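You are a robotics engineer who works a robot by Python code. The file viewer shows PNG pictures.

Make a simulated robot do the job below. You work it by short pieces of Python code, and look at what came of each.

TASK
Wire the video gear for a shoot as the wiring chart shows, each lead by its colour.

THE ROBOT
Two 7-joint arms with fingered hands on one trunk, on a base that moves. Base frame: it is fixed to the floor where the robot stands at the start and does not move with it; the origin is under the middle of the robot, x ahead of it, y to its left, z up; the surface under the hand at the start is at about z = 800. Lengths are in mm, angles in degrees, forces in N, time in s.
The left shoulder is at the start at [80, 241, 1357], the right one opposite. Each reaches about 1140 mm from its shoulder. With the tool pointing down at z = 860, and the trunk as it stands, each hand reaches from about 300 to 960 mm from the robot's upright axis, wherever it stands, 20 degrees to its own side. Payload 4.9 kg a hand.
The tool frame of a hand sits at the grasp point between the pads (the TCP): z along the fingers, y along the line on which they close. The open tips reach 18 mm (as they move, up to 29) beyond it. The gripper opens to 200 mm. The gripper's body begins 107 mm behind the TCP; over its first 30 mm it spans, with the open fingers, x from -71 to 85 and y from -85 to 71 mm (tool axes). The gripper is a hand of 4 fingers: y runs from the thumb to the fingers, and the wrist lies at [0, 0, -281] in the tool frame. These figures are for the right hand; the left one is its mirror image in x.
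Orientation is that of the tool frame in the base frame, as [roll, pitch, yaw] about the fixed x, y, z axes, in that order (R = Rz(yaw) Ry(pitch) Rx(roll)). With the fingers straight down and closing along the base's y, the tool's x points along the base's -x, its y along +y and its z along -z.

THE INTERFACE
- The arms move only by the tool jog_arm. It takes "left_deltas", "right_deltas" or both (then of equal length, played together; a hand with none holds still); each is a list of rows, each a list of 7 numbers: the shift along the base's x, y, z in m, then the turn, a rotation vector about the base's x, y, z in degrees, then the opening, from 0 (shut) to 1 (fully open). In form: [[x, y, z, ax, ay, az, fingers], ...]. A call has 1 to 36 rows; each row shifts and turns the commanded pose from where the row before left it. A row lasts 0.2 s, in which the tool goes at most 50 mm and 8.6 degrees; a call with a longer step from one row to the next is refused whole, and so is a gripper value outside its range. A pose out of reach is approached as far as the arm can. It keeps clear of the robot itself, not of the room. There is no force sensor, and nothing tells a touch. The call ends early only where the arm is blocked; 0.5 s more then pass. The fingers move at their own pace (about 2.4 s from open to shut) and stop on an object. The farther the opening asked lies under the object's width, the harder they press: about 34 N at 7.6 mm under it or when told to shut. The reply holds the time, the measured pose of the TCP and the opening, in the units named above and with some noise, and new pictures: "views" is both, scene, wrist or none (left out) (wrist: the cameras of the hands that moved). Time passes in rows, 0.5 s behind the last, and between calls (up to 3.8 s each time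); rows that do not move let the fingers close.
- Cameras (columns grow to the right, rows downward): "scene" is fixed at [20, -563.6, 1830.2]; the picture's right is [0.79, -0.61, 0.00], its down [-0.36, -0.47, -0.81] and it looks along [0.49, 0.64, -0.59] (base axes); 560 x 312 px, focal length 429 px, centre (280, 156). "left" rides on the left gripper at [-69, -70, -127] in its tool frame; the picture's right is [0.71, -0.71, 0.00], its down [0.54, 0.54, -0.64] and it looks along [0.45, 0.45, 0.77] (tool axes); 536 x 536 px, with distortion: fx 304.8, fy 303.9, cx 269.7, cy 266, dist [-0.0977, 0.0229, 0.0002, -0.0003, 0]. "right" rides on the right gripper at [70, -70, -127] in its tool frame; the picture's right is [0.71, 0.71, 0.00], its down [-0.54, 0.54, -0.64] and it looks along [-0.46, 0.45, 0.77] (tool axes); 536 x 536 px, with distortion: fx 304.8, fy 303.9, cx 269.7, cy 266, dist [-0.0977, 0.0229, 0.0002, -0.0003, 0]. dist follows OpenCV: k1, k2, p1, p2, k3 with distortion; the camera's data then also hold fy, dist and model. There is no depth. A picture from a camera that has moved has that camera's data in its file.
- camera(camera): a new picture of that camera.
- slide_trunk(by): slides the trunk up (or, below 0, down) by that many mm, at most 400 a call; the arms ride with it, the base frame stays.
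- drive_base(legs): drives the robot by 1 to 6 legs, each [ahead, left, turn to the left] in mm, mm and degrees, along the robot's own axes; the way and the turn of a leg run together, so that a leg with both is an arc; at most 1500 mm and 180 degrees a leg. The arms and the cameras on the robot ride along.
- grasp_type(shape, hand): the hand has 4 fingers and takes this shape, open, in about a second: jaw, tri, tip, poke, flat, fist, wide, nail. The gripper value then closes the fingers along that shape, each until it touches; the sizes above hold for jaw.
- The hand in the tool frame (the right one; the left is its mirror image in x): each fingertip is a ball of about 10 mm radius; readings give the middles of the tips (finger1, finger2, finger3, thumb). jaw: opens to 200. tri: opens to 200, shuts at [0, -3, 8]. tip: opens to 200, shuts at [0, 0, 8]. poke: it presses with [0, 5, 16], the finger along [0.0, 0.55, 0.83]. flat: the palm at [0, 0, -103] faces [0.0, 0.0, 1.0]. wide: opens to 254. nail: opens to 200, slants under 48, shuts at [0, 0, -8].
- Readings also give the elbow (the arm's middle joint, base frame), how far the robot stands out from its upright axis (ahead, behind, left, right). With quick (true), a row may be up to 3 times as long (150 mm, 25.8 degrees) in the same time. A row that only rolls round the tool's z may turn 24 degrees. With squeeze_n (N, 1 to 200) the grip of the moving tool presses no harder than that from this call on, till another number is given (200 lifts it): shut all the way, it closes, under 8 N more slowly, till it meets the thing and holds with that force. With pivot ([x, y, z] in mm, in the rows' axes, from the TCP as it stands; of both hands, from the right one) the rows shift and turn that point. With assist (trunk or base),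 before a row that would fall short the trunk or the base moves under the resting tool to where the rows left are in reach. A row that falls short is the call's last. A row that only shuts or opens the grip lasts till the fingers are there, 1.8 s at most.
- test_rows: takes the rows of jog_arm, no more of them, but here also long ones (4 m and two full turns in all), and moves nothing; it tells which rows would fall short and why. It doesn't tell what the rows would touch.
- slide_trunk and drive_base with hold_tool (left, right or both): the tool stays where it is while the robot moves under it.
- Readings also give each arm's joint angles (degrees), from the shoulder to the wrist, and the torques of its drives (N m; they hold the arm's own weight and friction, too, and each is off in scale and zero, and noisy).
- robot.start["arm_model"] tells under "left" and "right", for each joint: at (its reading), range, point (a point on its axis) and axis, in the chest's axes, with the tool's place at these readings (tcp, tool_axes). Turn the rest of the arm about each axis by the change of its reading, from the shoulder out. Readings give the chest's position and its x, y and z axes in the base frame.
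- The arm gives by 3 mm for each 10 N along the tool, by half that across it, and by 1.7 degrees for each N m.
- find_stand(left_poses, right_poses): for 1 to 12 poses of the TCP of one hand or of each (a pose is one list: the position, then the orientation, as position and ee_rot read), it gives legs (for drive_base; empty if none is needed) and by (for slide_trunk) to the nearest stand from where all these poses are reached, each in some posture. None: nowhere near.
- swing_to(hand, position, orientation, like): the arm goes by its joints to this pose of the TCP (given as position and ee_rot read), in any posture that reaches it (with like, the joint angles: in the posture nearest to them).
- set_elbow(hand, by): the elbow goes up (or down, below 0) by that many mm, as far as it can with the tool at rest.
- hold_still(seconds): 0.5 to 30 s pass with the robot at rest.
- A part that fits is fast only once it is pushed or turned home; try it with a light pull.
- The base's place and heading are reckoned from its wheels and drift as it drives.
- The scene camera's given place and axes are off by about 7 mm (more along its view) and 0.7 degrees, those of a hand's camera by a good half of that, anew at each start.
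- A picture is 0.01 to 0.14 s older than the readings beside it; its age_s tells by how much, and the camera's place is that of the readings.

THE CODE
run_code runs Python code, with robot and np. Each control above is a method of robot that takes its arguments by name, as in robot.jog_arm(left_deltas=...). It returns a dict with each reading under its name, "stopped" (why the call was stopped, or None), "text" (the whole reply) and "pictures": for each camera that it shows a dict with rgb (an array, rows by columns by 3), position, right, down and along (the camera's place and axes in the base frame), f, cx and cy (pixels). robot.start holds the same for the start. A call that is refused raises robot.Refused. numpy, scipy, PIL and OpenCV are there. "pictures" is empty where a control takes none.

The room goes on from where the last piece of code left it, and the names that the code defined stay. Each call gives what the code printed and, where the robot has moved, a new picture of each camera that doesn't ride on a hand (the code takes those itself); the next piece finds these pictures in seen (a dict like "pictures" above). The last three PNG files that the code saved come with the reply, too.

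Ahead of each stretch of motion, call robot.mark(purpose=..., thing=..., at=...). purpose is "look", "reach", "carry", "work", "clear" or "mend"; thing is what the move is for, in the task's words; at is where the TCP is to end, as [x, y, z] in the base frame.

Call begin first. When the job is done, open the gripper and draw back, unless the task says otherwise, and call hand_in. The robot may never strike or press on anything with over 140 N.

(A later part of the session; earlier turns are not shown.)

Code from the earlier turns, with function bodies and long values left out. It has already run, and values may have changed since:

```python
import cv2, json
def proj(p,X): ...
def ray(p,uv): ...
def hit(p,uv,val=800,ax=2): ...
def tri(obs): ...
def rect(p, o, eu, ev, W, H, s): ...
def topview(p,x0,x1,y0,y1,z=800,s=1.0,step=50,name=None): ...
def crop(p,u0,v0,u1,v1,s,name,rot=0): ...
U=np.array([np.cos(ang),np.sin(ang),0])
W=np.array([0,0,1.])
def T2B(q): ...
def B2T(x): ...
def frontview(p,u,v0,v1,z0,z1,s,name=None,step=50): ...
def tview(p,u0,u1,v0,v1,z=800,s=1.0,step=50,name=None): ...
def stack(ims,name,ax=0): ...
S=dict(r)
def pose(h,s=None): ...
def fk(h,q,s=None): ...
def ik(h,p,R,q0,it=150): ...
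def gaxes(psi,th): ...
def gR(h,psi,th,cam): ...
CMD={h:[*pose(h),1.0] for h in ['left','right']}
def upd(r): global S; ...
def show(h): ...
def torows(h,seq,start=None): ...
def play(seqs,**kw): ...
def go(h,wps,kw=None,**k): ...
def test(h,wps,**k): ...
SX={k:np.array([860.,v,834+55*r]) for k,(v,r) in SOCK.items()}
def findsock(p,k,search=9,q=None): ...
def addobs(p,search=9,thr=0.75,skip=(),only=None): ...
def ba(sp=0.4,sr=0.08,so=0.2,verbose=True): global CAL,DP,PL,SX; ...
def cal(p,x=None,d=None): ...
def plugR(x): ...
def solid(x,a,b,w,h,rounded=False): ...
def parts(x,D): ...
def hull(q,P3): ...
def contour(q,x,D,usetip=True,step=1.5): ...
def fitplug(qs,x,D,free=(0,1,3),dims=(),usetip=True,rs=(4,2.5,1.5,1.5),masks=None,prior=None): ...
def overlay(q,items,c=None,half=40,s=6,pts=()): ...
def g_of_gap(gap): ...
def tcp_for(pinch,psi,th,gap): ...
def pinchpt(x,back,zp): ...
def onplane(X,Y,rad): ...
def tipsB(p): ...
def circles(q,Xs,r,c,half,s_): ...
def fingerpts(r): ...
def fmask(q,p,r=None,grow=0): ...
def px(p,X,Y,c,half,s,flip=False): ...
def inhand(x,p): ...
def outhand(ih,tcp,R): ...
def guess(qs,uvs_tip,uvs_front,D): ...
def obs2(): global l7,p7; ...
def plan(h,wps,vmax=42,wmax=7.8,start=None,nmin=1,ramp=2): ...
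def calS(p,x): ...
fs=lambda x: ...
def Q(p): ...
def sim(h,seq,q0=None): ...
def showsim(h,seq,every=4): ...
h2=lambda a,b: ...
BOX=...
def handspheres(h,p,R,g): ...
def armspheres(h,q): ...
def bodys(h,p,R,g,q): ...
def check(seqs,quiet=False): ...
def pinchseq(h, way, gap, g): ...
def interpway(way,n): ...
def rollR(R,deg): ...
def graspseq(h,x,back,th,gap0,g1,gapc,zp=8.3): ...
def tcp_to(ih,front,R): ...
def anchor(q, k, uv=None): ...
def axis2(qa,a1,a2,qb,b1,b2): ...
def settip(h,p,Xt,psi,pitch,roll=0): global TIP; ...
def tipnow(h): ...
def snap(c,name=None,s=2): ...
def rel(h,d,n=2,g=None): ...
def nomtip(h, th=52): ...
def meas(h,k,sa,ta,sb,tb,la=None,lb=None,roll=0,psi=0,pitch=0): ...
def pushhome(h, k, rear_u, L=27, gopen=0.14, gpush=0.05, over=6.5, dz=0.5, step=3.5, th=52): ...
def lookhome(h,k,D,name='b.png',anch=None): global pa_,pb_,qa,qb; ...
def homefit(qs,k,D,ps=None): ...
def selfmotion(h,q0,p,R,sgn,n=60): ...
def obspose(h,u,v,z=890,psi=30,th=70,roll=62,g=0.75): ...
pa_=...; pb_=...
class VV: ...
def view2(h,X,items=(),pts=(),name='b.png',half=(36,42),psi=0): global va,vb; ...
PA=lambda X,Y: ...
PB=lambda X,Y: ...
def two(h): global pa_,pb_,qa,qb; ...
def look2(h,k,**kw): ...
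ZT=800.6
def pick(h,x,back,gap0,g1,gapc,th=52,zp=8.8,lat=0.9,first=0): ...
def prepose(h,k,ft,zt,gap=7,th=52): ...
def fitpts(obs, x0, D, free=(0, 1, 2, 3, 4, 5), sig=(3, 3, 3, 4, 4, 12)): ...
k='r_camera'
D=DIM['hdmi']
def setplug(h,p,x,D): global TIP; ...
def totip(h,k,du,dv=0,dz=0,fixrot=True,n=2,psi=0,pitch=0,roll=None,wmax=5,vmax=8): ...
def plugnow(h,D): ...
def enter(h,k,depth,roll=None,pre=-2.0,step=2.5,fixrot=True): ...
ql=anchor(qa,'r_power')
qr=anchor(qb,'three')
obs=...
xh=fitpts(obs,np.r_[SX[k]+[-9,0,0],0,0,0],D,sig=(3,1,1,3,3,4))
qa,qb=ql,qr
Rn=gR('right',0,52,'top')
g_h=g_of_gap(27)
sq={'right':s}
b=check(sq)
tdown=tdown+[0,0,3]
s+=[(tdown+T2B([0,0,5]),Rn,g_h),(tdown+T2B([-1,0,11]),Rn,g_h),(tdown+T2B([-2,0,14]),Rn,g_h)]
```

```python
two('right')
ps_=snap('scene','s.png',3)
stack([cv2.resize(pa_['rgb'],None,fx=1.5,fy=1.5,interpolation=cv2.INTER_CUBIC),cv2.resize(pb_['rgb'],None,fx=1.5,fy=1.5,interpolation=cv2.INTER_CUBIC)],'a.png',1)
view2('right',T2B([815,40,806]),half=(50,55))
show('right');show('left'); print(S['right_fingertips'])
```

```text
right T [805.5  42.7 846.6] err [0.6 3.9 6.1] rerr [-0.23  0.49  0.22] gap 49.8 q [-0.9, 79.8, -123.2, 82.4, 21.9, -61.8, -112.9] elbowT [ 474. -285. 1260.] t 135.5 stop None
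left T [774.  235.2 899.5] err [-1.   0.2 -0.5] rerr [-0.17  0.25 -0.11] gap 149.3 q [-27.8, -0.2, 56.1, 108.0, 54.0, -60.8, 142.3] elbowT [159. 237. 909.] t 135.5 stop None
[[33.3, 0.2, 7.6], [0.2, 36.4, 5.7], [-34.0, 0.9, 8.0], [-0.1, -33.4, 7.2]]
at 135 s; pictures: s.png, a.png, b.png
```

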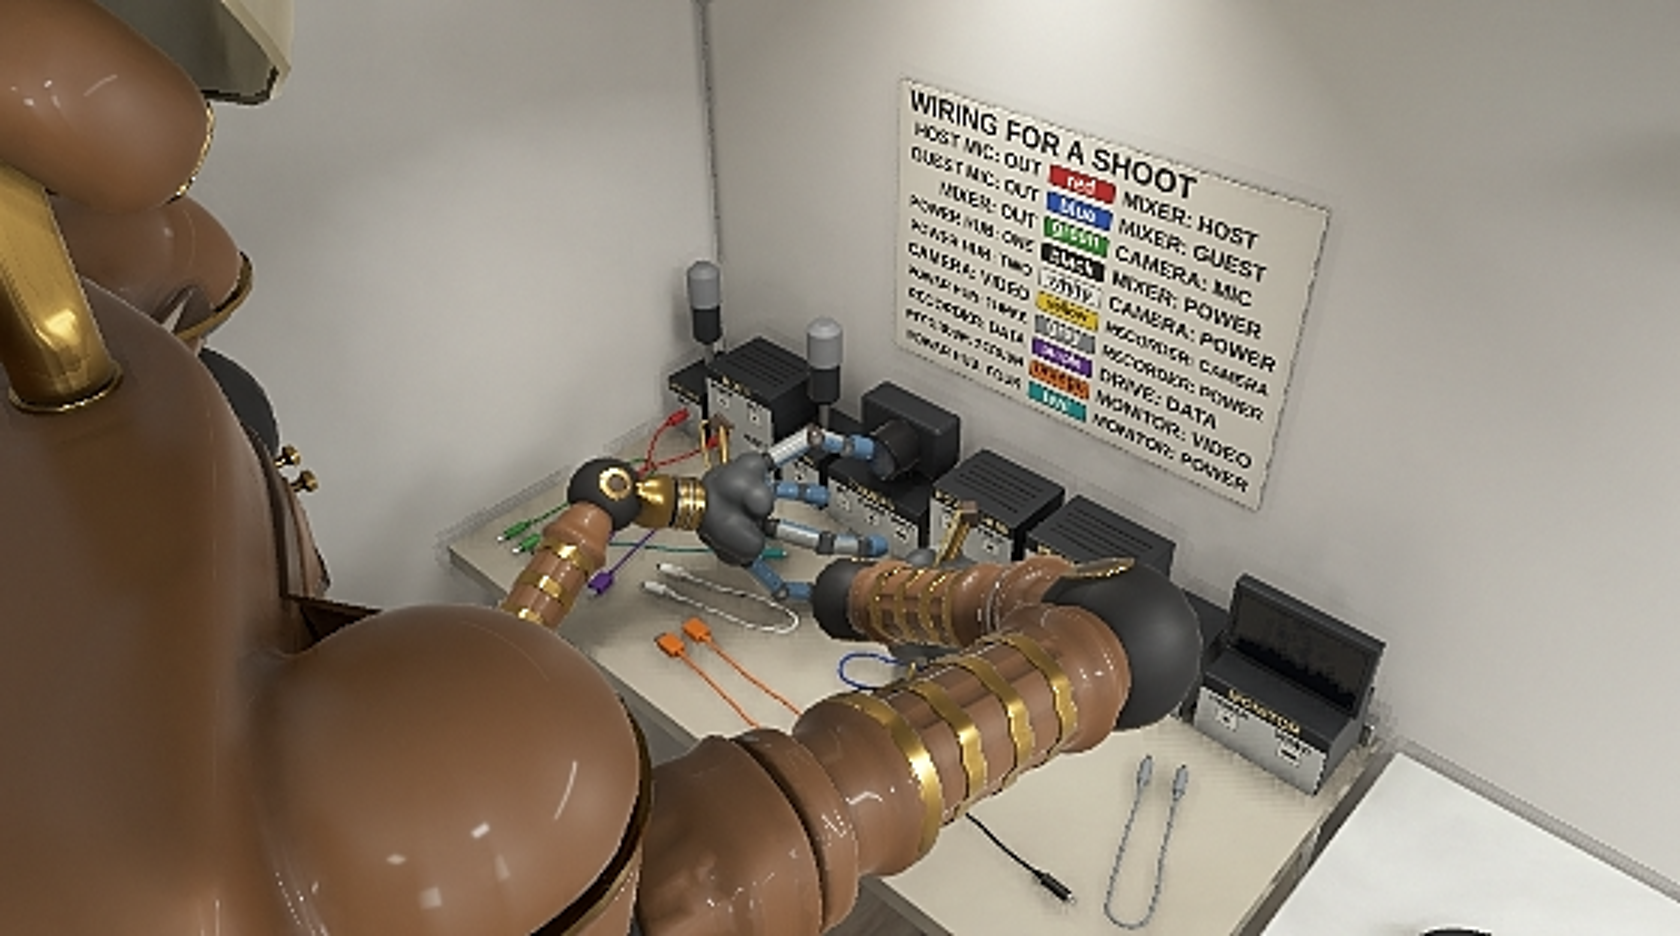

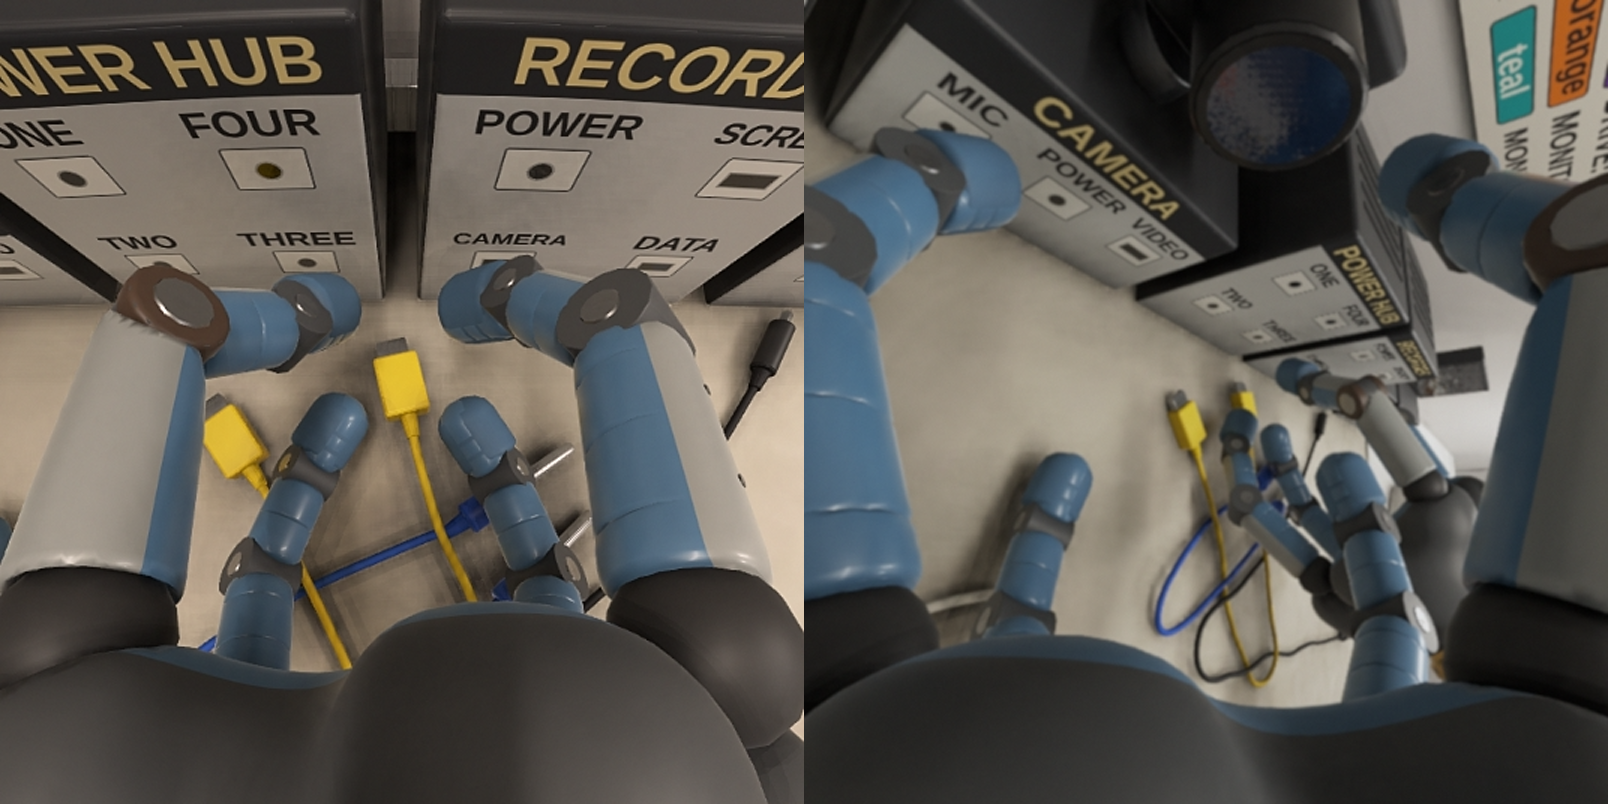

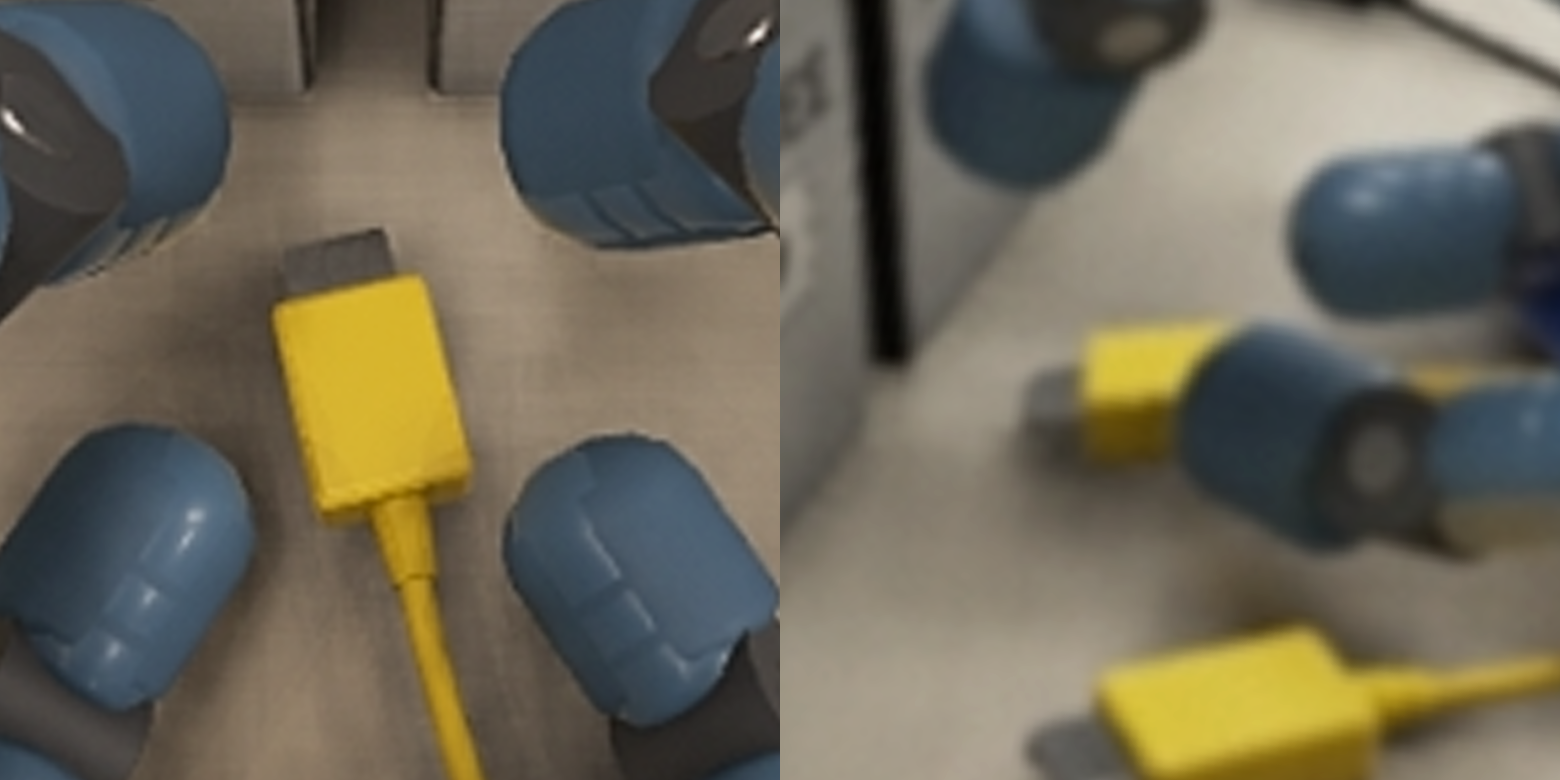

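```python
print(BOX)
for r in (25,30,35):
    fp=fingerpts(r); print(r,np.round(fp,1).tolist())
    for th in (35,45,52,55,60,65):
        o=[]
        for a,b in fp:
            ds=-(a-r)/2**.5; dz=b-8
            o.append((round(ds*np.cos(np.radians(th))+dz*np.sin(np.radians(th))),round(a/2**.5),round(ds*np.sin(np.radians(th))-dz*np.cos(np.radians(th)),1)))
        print('  th',th,o)
x=fitplug([qa,qb],[826,44,ZT+5.5,14,0,0],D,free=(0,1,3),usetip=False,masks=[fmask(qa,pa_),fmask(qb,pa_)]); print(x)
im=tview(qa,700,860,-60,160,z=806,s=5,step=20,name='a.png')
```

```text
{'host': (854, 945, 569, 639, 887), 'mixer': (854, 975, 434, 554, 941), 'guest': (854, 945, 349, 419, 887), 'cam': (854.5, 965, 187, 331, 887), 'lens': (862, 910, 229, 289, 957), 'cambody': (900, 955, 205, 313, 970), 'hub': (855, 975, 49, 169, 941), 'rec': (855.5, 975, -95, 33, 941), 'drive': (856, 950, -181, -111, 887), 'mon': (856, 950, -336, -196, 887), 'screen': (890, 940, -336, -196, 1000), 'mic1': (875, 920, 582, 626, 1045), 'mic2': (875, 920, 362, 406, 1045)}
25 [[25.0, 8.0], [38.5, -11.0], [65.1, -49.0], [54.0, -112.0]]
  th 35 [(0, 18, np.float64(0.0)), (-19, 27, np.float64(10.1)), (-56, 46, np.float64(30.4)), (-86, 38, np.float64(86.5))]
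  th 45 [(0, 18, np.float64(0.0)), (-20, 27, np.float64(6.7)), (-60, 46, np.float64(20.3)), (-99, 38, np.float64(70.4))]
  th 52 [(0, 18, np.float64(0.0)), (-21, 27, np.float64(4.2)), (-62, 46, np.float64(12.8)), (-107, 38, np.float64(57.7))]
  th 55 [(0, 18, np.float64(0.0)), (-21, 27, np.float64(3.1)), (-63, 46, np.float64(9.5)), (-110, 38, np.float64(52.0))]
  th 60 [(0, 18, np.float64(0.0)), (-21, 27, np.float64(1.2)), (-64, 46, np.float64(4.0)), (-114, 38, np.float64(42.2))]
  th 65 [(0, 18, np.float64(0.0)), (-21, 27, np.float64(-0.6)), (-64, 46, np.float64(-1.6)), (-117, 38, np.float64(32.1))]
30 [[30.0, 8.0], [43.5, -11.0], [67.3, -49.0], [54.0, -112.0]]
  th 35 [(0, 21, np.float64(0.0)), (-19, 31, np.float64(10.1)), (-54, 48, np.float64(31.6)), (-83, 38, np.float64(88.6))]
  th 45 [(0, 21, np.float64(0.0)), (-20, 31, np.float64(6.7)), (-59, 48, np.float64(21.6)), (-97, 38, np.float64(72.9))]
  th 52 [(0, 21, np.float64(0.0)), (-21, 31, np.float64(4.2)), (-61, 48, np.float64(14.3)), (-105, 38, np.float64(60.5))]
  th 55 [(0, 21, np.float64(0.0)), (-21, 31, np.float64(3.1)), (-62, 48, np.float64(11.1)), (-108, 38, np.float64(54.9))]
  th 60 [(0, 21, np.float64(0.0)), (-21, 31, np.float64(1.2)), (-63, 48, np.float64(5.6)), (-112, 38, np.float64(45.3))]
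  th 65 [(0, 21, np.float64(0.0)), (-21, 31, np.float64(-0.6)), (-63, 48, np.float64(0.2)), (-116, 38, np.float64(35.3))]
35 [[35.0, 8.0], [48.5, -11.0], [69.6, -49.0], [54.0, -112.0]]
  th 35 [(0, 25, np.float64(0.0)), (-19, 34, np.float64(10.1)), (-53, 49, np.float64(32.7)), (-80, 38, np.float64(90.6))]
  th 45 [(0, 25, np.float64(0.0)), (-20, 34, np.float64(6.7)), (-58, 49, np.float64(23.0)), (-94, 38, np.float64(75.4))]
  th 52 [(0, 25, np.float64(0.0)), (-21, 34, np.float64(4.2)), (-60, 49, np.float64(15.8)), (-103, 38, np.float64(63.3))]
  th 55 [(0, 25, np.float64(0.0)), (-21, 34, np.float64(3.1)), (-61, 49, np.float64(12.7)), (-106, 38, np.float64(57.8))]
  th 60 [(0, 25, np.float64(0.0)), (-21, 34, np.float64(1.2)), (-62, 49, np.float64(7.3)), (-111, 38, np.float64(48.4))]
  th 65 [(0, 25, np.float64(0.0)), (-21, 34, np.float64(-0.6)), (-62, 49, np.float64(1.9)), (-114, 38, np.float64(38.5))]
(array([828.19763274,  46.02619208, 806.1       ,  13.86931568,   0.        ,   0.        ]), {'L': 26.3, 'W': 19.6, 'H': 11, 'tL': 9.8, 'tW': 13.9, 'tH': 4.5}, 0.29826784523701094)
at 135 s; pictures: a.png
```

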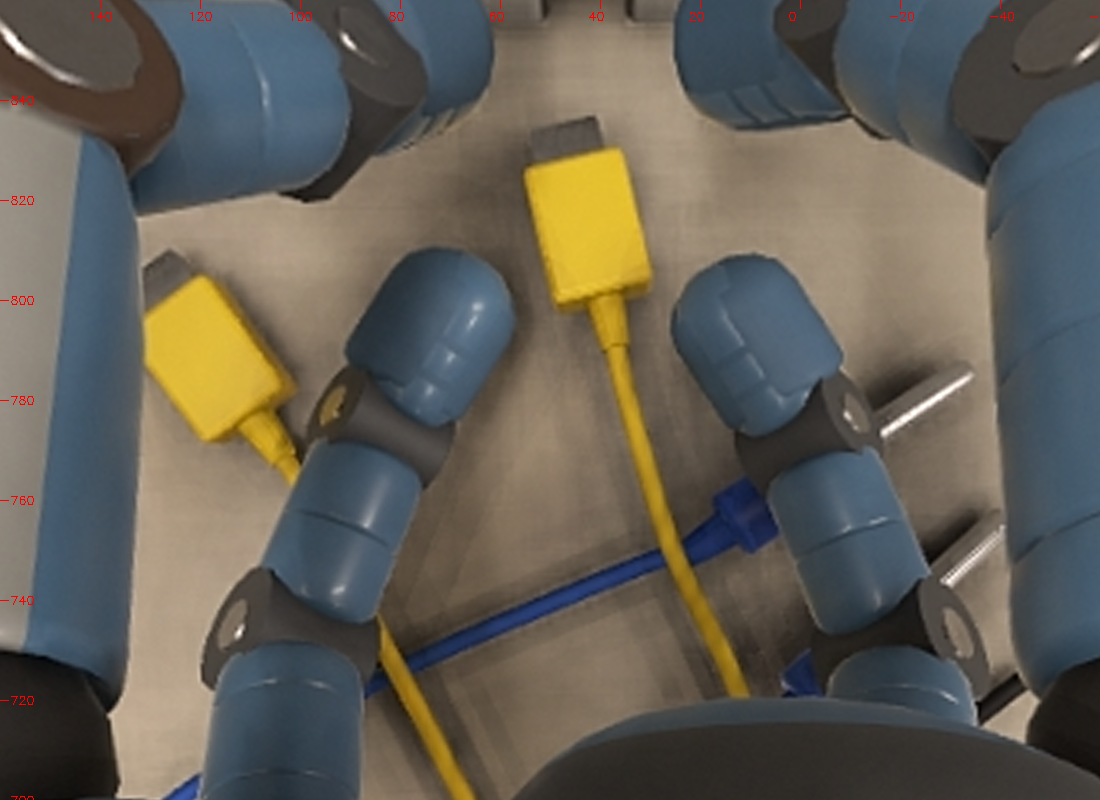

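```python
x=x[0] if isinstance(x,tuple) else x
h='right'
P_=B2T(pinchpt(x,35,ZT+8.8))
s=pick(h,x,35,16,0.02,5,th=38,zp=8.8,lat=0.5)
pre=plan(h,[(s[0][0]+W*6-U*1,s[0][1],s[0][2])],nmin=3,ramp=1)
sq={h:pre+s}
check(sq); print(len(pre),B2T(s[-1][0]).round(1))
robot.mark(purpose='reach',thing='yellow lead plug',at=s[-1][0].tolist())
r=play(sq,squeeze_n=200); print(S['right_fingertips'])
two(h); view2(h,T2B([812,42,808]),half=(40,48))
```

```text
check 10 rows ikerr 0.1 {'wall': (568.4, ('right', 'pip', 5)), 'back': (163.0, ('right', 'tip', 0)), 'table': (-3.1, ('right', 'tip', 5)), 'dev': (23.5, ('right', 'rec', 'tip', 0)), 'arms': (58.2, ('tip', 'prox', 0))} {'right': [1.0, 84.0, -126.0, 79.0, 41.0, -42.0, -134.0]}
3 [798.9  39.3 823.4]
right T [797.7  39.  824.7] err [-1.2 -0.3  1.3] rerr [-0.09  0.21 -0.1 ] gap 9.1 q [1.3, 84.7, -125.7, 80.6, 40.6, -43.0, -133.5] elbowT [ 479. -306. 1292.] t 138.0 stop None
[[11.1, 0.1, 5.9], [0.4, 10.0, 6.7], [-11.3, -1.0, 6.1], [0.1, -8.6, 6.0]]
at 138 s; pictures: scene, b.png
```

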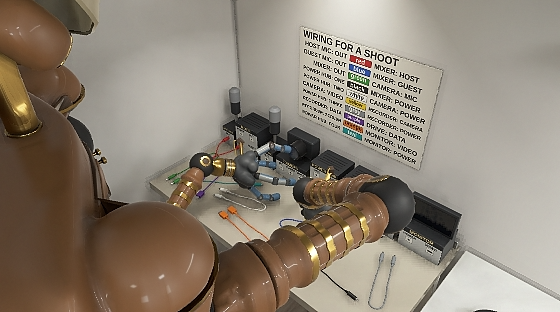

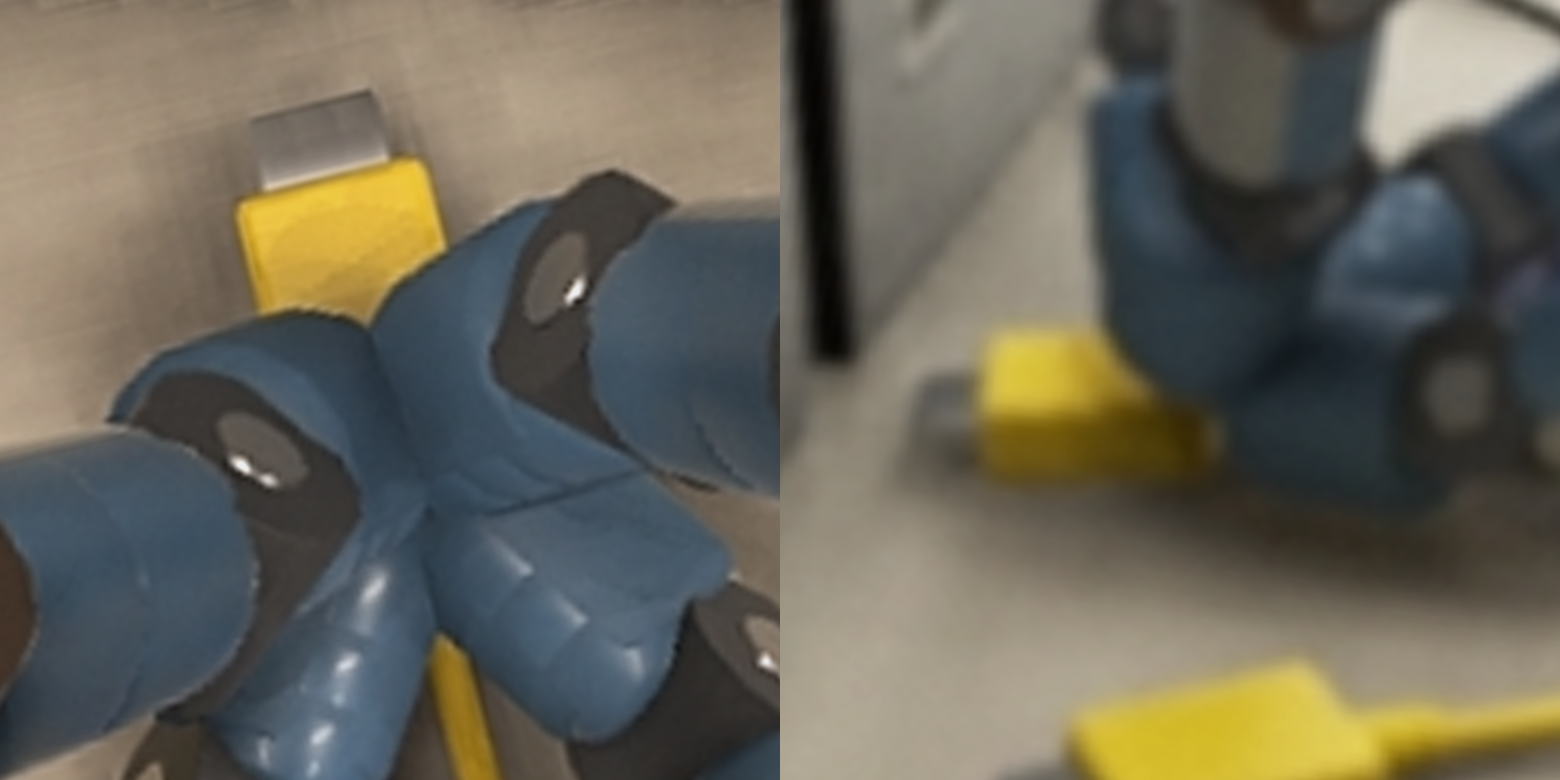

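```python
x1,_,e=fitplug([qa,qb],[831,47,ZT+5.5,14,0,0],D,free=(0,1,3),usetip=False,masks=[fmask(qa,pa_),fmask(qb,pa_)]); print(x1.round(2),e)
xa,_,e=fitplug([qa],[831,47,ZT+5.5,14,0,0],D,free=(0,1,3),usetip=True,masks=[fmask(qa,pa_)]); print(xa.round(2),e)
view2(h,T2B([815,42,808]),items=[(xa,D)],half=(40,48))
print(S['text'])
```

```text
[832.99  48.25 806.1   14.24   0.     0.  ] 0.29418421144073165
[832.37  48.01 806.1   13.54   0.     0.  ] 0.3786038715517912
time_s: 138.0
left_position: [722.9, 363.1, 899.7]
left_ee_rot: [-111.0, -16.2, -104.3]
left_finger_gap: 149.3
left_shape: jaw
left_fingertips: [[-83.9, -0.3, 8.1], [0.0, 84.8, 8.4], [85.6, -0.8, 8.6], [0.3, -83.7, 8.9]]
left_joint angles: [-27.8, -0.3, 56.1, 108.1, 54.1, -60.8, 142.3]
left_joint torques: [0.13, 14.35, 0.34, 10.61, 1.52, 1.37, 0.14]
left_elbow: [114.3, 260.2, 912.8]
right_position: [779.4, 174.2, 824.7]
right_ee_rot: [-151.3, -25.7, -28.1]
right_finger_gap: 9.1
right_shape: jaw
right_fingertips: [[11.1, 0.1, 5.9], [0.4, 10.0, 6.7], [-11.3, -1.0, 6.1], [0.1, -8.6, 6.0]]
right_joint angles: [1.3, 84.7, -125.7, 80.6, 40.6, -43.0, -133.5]
right_joint torques: [5.72, 40.45, 14.55, -4.67, -1.46, -0.01, 0.05]
right_elbow: [524.5, -219.5, 1292.1]
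right joints allow a turn about the tool's z of: [360.0, -60.0]
trunk travel left (down, up): [-375.0, 465.0]
robot x, y, heading: [0.7, 1.0, -0.0]
stands out: [815.0, 300.0, 521.0, 319.0]
chest position: [5.7, 2.2, 1359.0]
chest axes: [[1.0, 0.0, -0.0042], [0.0, 1.0, -0.0013], [0.0042, 0.0013, 1.0]]
at 138 s; pictures: b.png
```

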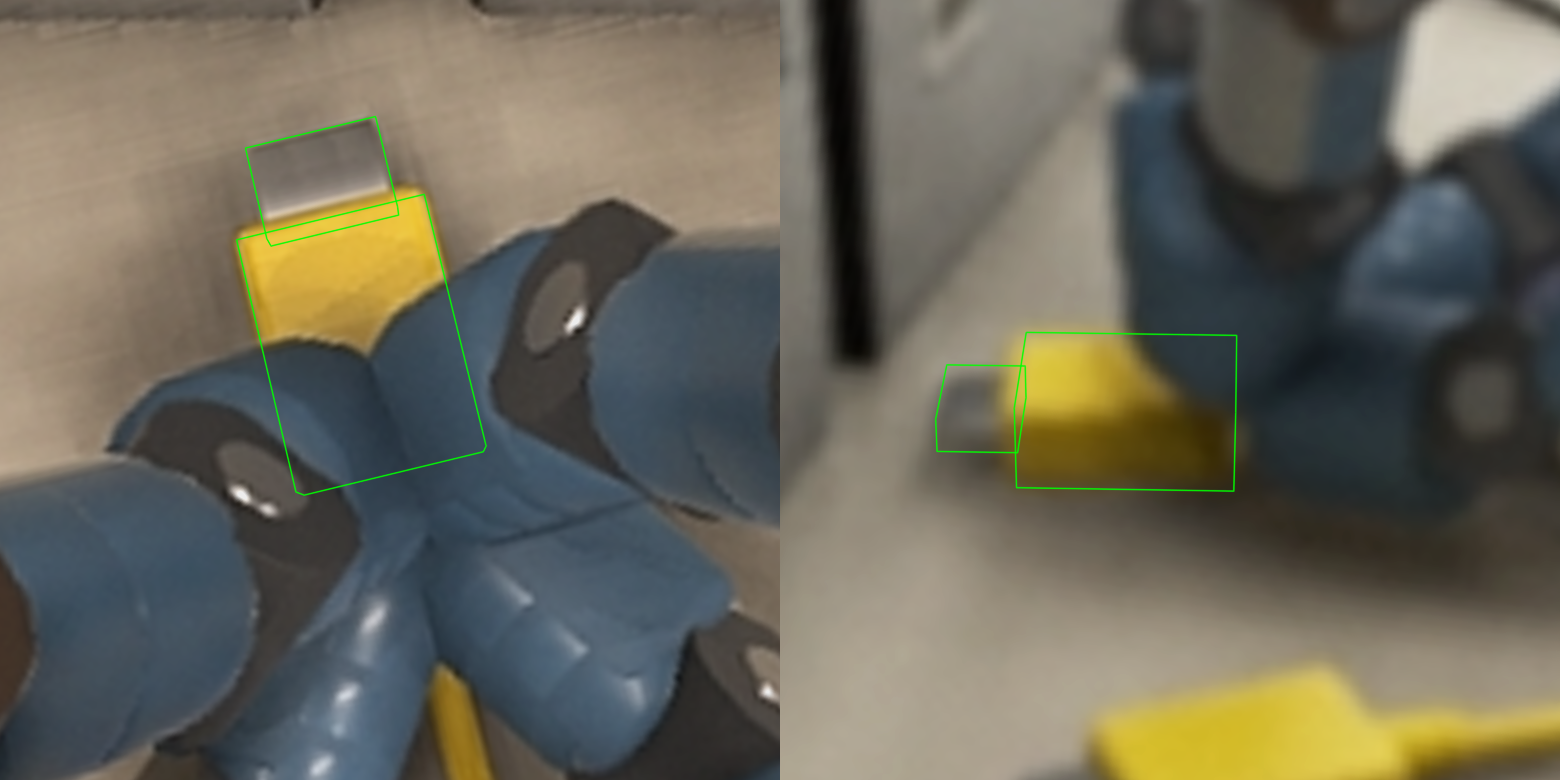

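```python
x=x1.copy(); f=B2T(gaxes(x[3],0)[0]); l=B2T(gaxes(x[3],0)[1])
P_=B2T(pinchpt(x,23,ZT+8.5))+l*0.5
g0=g_of_gap(25.5)
s=pinchseq(h,[(P_-f*13+[0,0,9],x[3],42),(P_-f*11+[0,0,5],x[3],46),(P_-f*6+[0,0,3.5],x[3],48),(P_-f*1+[0,0,2.2],x[3],48)],18.5,g0)
s+=pinchseq(h,[(P_,x[3],48)]*4,18.5,0.04)
sq={h:s}; check(sq)
robot.mark(purpose='reach',thing='yellow lead plug',at=s[-1][0].tolist())
r=play(sq,squeeze_n=14); print(S['right_fingertips'])
two(h); view2(h,T2B([820,44,808]),half=(40,48))
```

```text
check 8 rows ikerr 0.3 {'wall': (563.7, ('right', 'pip', 3)), 'back': (142.6, ('right', 'tip', 3)), 'table': (-1.9, ('right', 'tip', 3)), 'dev': (3.1, ('right', 'rec', 'tip', 3)), 'arms': (60.2, ('tip', 'prox', 1))} {'right': [3.0, 80.0, -124.0, 80.0, 22.0, -44.0, -124.0]}
right T [816.2  45.5 830.2] err [-1.1  0.8  1.4] rerr [-0.03  0.03  0.05] gap 26.5 q [2.9, 80.9, -124.6, 81.3, 21.7, -45.6, -123.0] elbowT [ 473. -315. 1262.] t 140.2 stop None
[[9.1, 0.7, 0.8], [6.6, 18.1, 5.5], [-16.9, -7.4, 4.6], [-1.0, -12.8, 2.7]]
at 141 s; pictures: scene, b.png
```

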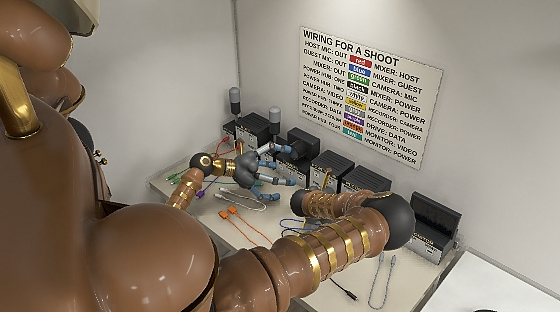

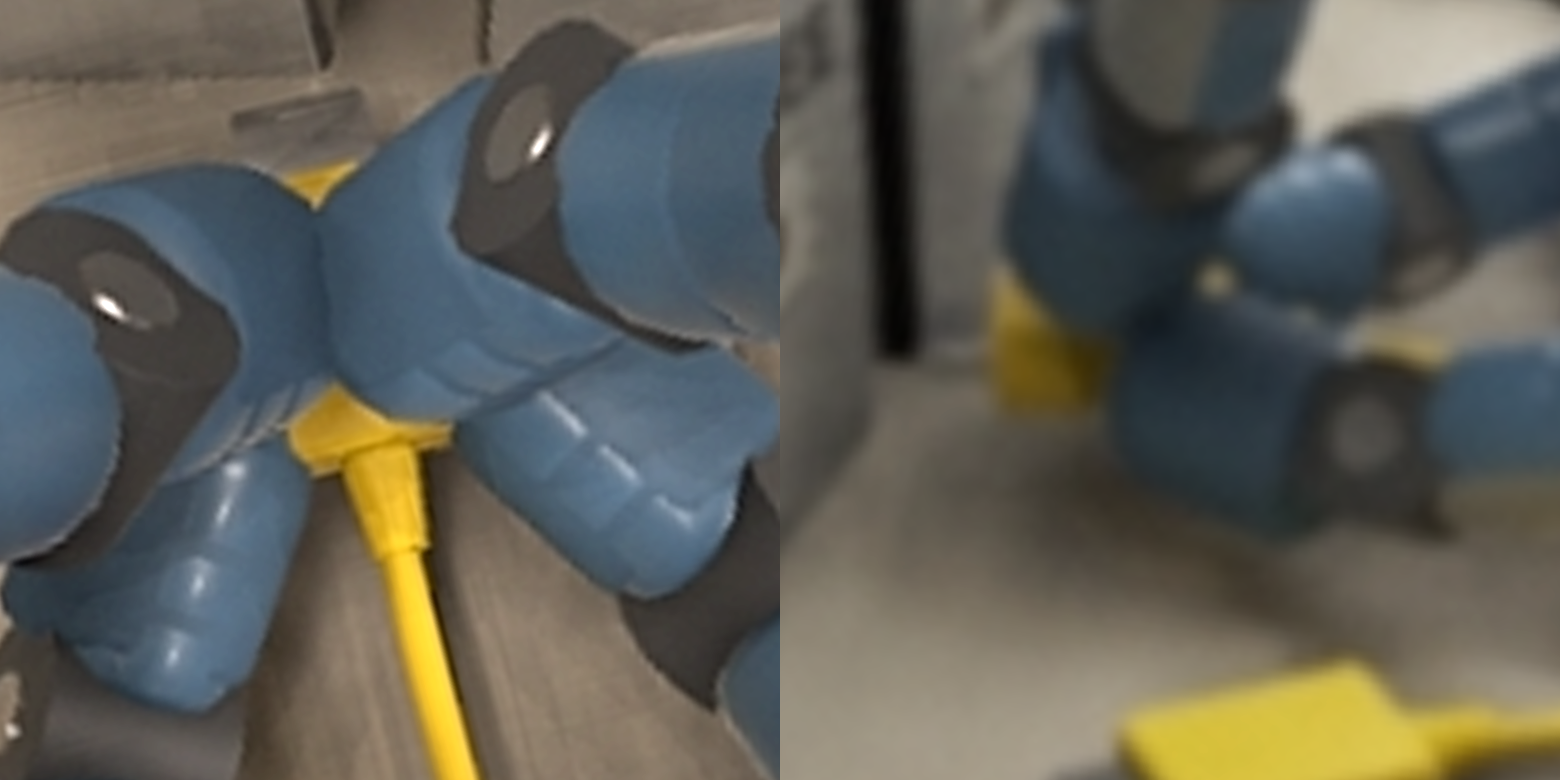

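```python
L,Wd,Hh,tL,tW,tH=[D[n] for n in('L','W','H','tL','tW','tH')]
obs=[(qa,PA(232,115),(tL,tW/2,tH/2)),(qa,PA(362,88),(tL,-tW/2,tH/2)),(qa,PA(303,462),(-L,Wd/2,Hh/2)),(qa,PA(452,427),(-L,-Wd/2,Hh/2)),(qa,PA(320,168),(0,0,Hh/2),(0,1,0)),
     (qb,PB(998,412),(0,Wd/2,-Hh/2)),(qb,PB(1090,412),(-10,Wd/2,-Hh/2),(1,0,0))]
xf=fitpts(obs,[836,49,814,14,0,0],D,sig=(5,5,6,5,10,12)); print(xf.round(1))
view2(h,T2B([826,46,815]),items=[(xf,D)],half=(30,36))
view2(h,T2B([826,46,815]),half=(30,36),name='a.png')
```

```text
res px [ 0.9 -2.2 -1.6  0.3 -0.8 -0.6  2.   0.5  2.7  0.7 -1.3  0.8] sd [0.1 0.2 0.4 0.4 1.2 1.4]
[839.2  52.6 813.2  11.5   7.2  32.2]
at 141 s; pictures: b.png, a.png
```

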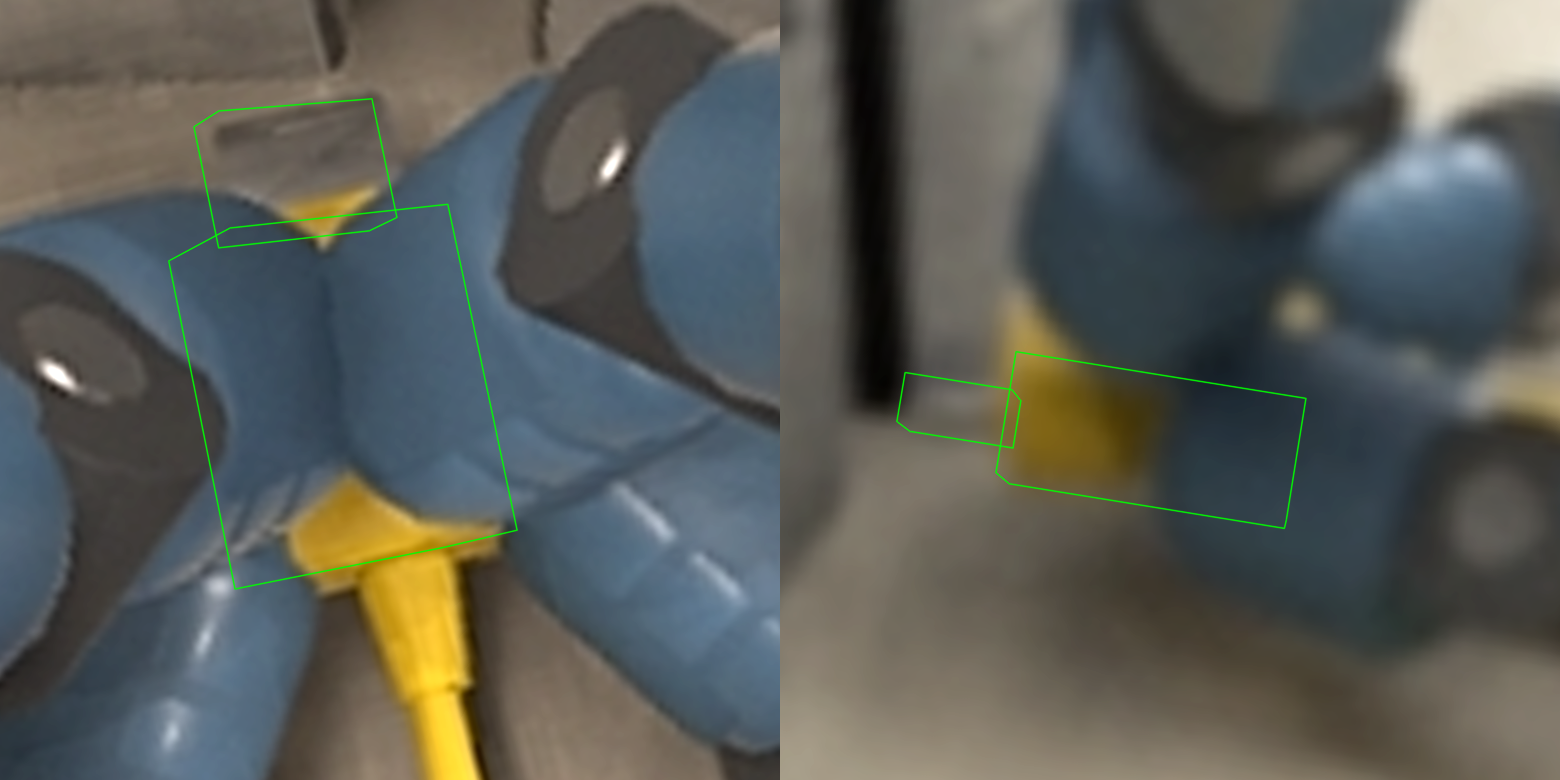

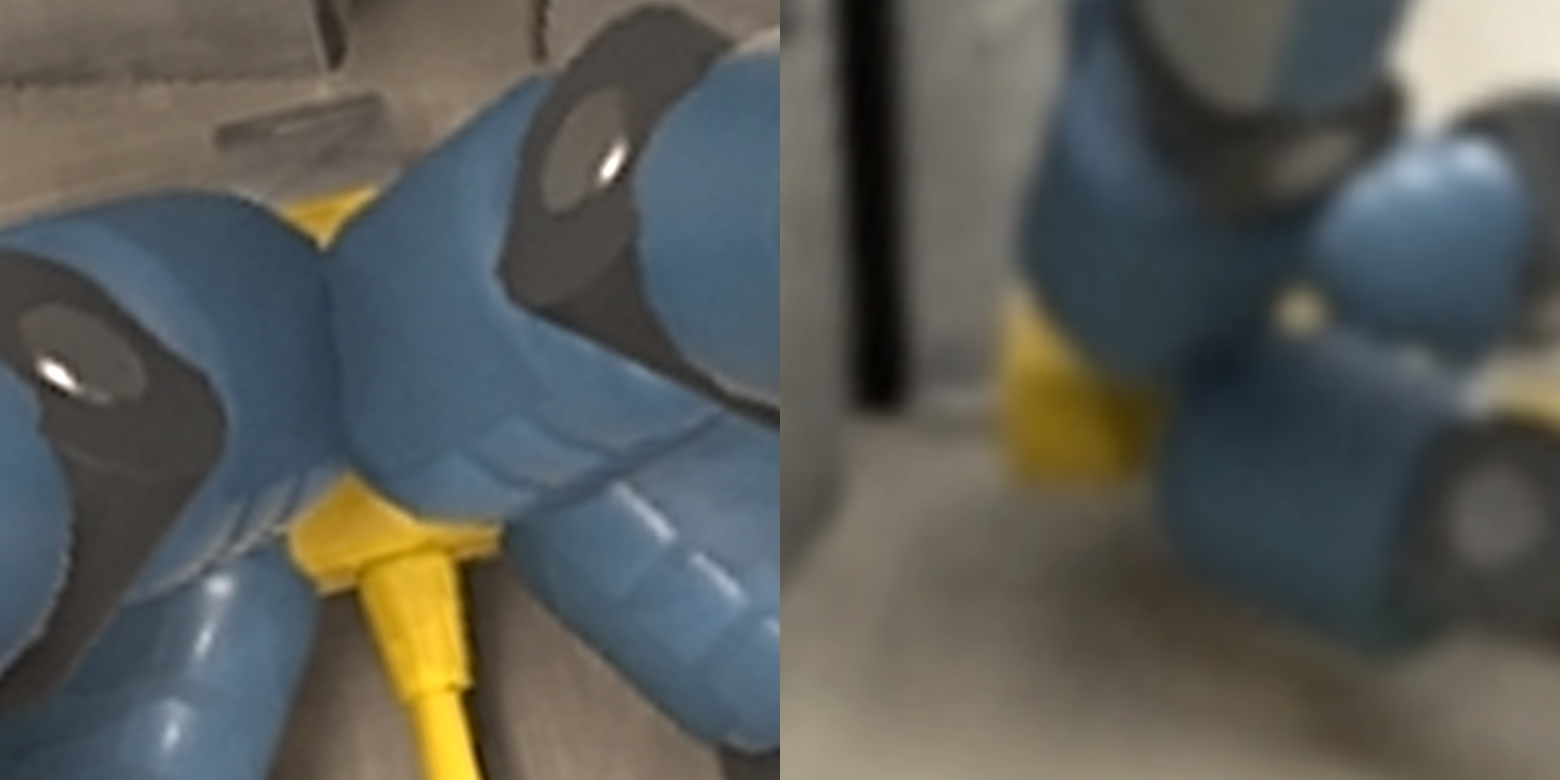

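```python
obs=[(qa,PA(216,131),(tL,tW/2,tH/2)),(qa,PA(382,95),(tL,-tW/2,tH/2)),(qa,PA(499,531),(-L,-Wd/2,Hh/2)),(qa,PA(325,576),(-L,5,Hh/2),(0,1,0)),(qa,PA(290,205),(0,0,Hh/2),(0,1,0)),(qa,PA(370,188),(0,0,Hh/2),(0,1,0)),
     (qa,PA(435,697),(-L-10,0,0),(1,0,0)),(qa,PA(410,565),(-L,0,0),(1,0,0)),
     (qb,PB(1012,481),(0,Wd/2,-Hh/2)),(qb,PB(1130,483),(-10,Wd/2,-Hh/2),(1,0,0)),(qb,PB(1004,300),(0,-Wd/2,Hh/2),(0,1,0))]
xf=fitpts(obs,[836,49,814,14,0,0],D,sig=(5,5,6,5,10,12)); print(xf.round(1))
view2(h,T2B([826,46,815]),items=[(xf,D)],half=(30,36))
def tipsT(p): return B2T(tipsB(p))
print(tipsT(pa_).round(1))
```

```text
res px [ 0.1 -0.1  0.3 -2.5  0.6 -0.8 -0.6  1.9  0.8  0.4  0.7  0.   0.8  0.3  2.1] sd [0.1 0.1 0.4 0.3 0.9 1.6]
[838.   50.2 818.   11.8  -0.1 -18.2]
[[822.3  40.  834.1]
 [819.2  28.3 820.5]
 [810.9  61.9 822.1]
 [821.1  56.9 834.6]]
at 141 s; pictures: b.png
```

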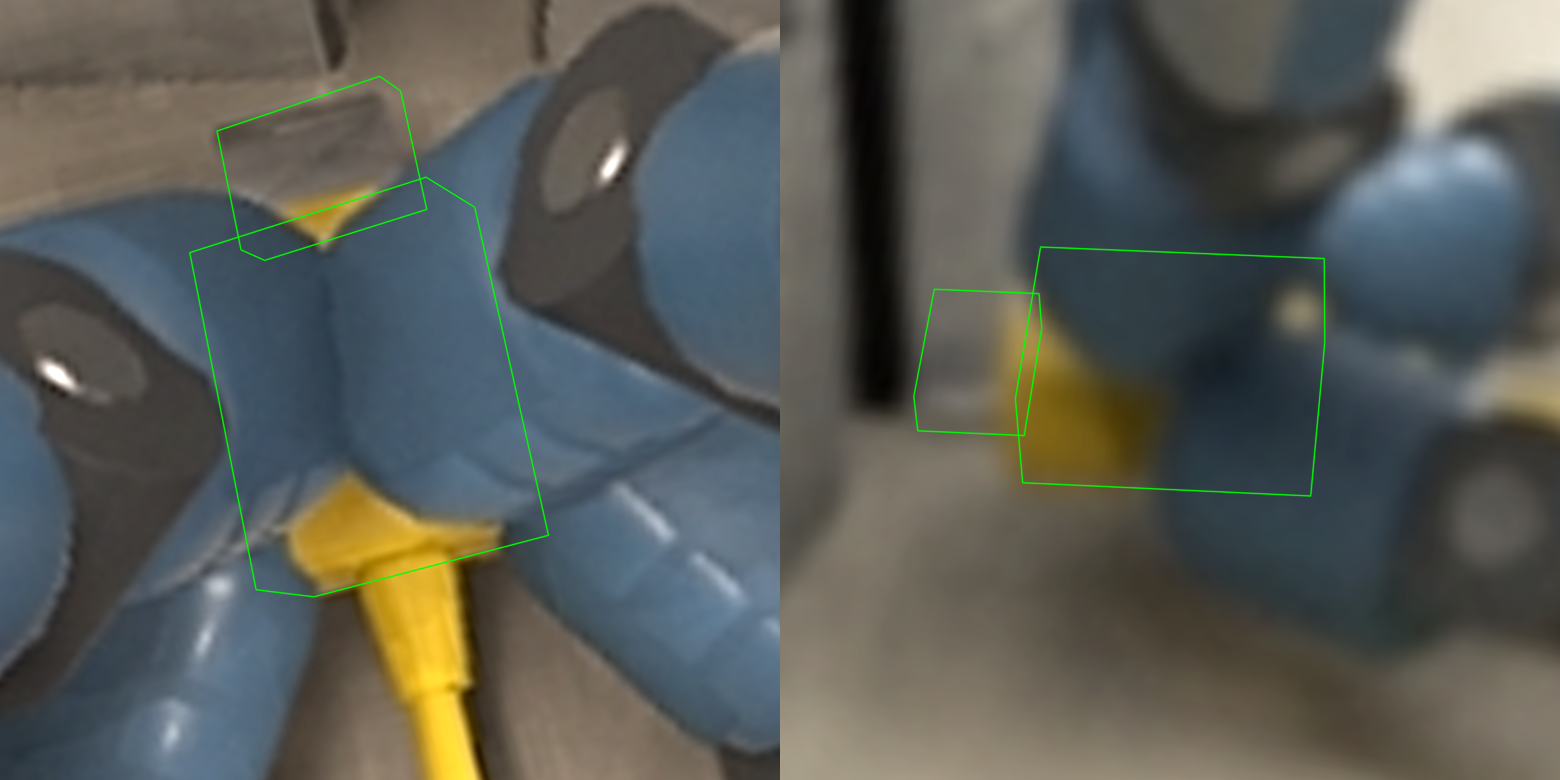

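```python
print(B2T(qb['position']).round(),B2T(qa['position']).round())
setplug(h,pa_,np.array([838.6,50.3,817.8,12,0,0]),D)
s=totip(h,k,-6,roll=0,n=1,wmax=90,vmax=500)
e=s[-1]; c=CMD[h]
sr=plan(h,[(c[0]+T2B([-4,-12,14]),None,None),(e[0],e[1],None)],vmax=14,ramp=2)
for vv in (170,160,150):
    sl=plan('left',[obspose('left',775,vv,900)],nmin=len(sr)+1,ramp=2)
    sq={'right':sr,'left':sl}; check(sq)
print(len(sr))
```

```text
[729. 356. 985.] [789.  36. 993.]
check 6 rows ikerr 0.2 {'wall': (257.5, ('left', 'wrist', 0)), 'back': (153.9, ('right', 'tip', 5)), 'table': (10.3, ('left', 'tip', 5)), 'dev': (14.4, ('right', 'rec', 'tip', 5)), 'arms': (39.4, ('tip', 'base', 5))} {'right': [4.0, 82.0, -123.0, 83.0, 26.0, -55.0, -119.0], 'left': [-33.0, -3.0, 51.0, 110.0, 48.0, -53.0, 150.0]}
check 6 rows ikerr 0.2 {'wall': (258.5, ('left', 'wrist', 0)), 'back': (153.9, ('right', 'tip', 5)), 'table': (10.3, ('left', 'tip', 5)), 'dev': (14.4, ('right', 'rec', 'tip', 5)), 'arms': (31.3, ('tip', 'base', 5))} {'right': [4.0, 82.0, -123.0, 83.0, 26.0, -55.0, -119.0], 'left': [-33.0, -3.0, 50.0, 110.0, 47.0, -52.0, 151.0]}
check 6 rows ikerr 0.2 {'wall': (259.5, ('left', 'wrist', 0)), 'back': (153.9, ('right', 'tip', 5)), 'table': (10.3, ('left', 'tip', 5)), 'dev': (14.4, ('right', 'rec', 'tip', 5)), 'arms': (22.9, ('dip', 'palm', 5))} {'right': [4.0, 82.0, -123.0, 83.0, 26.0, -55.0, -119.0], 'left': [-34.0, -3.0, 49.0, 110.0, 46.0, -51.0, 153.0]}
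5
at 141 s; pictures: none, as the robot has not moved
```

```python
sl=plan('left',[obspose('left',780,165,902)],nmin=len(sr)+1,ramp=2)
robot.mark(purpose='carry',thing='yellow lead plug to RECORDER: CAMERA',at=sr[-1][0].tolist())
r=play({'right':sr,'left':sl}); print(S['right_fingertips'])
two(h); xe=plugnow(h,D); print(xe.round(1))
view2(h,T2B(SX[k]+[-14,0,0]),half=(28,32),name='a.png')
view2(h,T2B(SX[k]+[-14,0,0]),items=[(xe,D)],pts=[T2B(SX[k])],half=(28,32))
```

```text
right T [817.7   1.4 852.8] err [-0.5  0.6  1.6] rerr [0.2  0.4  0.14] gap 26.5 q [4.8, 82.1, -122.6, 84.8, 25.7, -56.0, -118.8] elbowT [ 473. -328. 1272.] t 142.1 stop None
left T [779.  165.  901.3] err [-1.   0.  -0.7] rerr [-0.17  0.25 -0.01] gap 149.3 q [-31.8, -2.6, 49.8, 110.3, 47.7, -53.2, 151.0] elbowT [145. 240. 909.] t 142.1 stop None
[[9.1, 0.7, 0.8], [6.6, 18.1, 5.5], [-16.9, -7.4, 4.6], [-1.0, -12.8, 2.7]]
[840.5   1.5 840.3   0.1  -0.4   0.2]
at 142 s; pictures: scene, a.png, b.png
```

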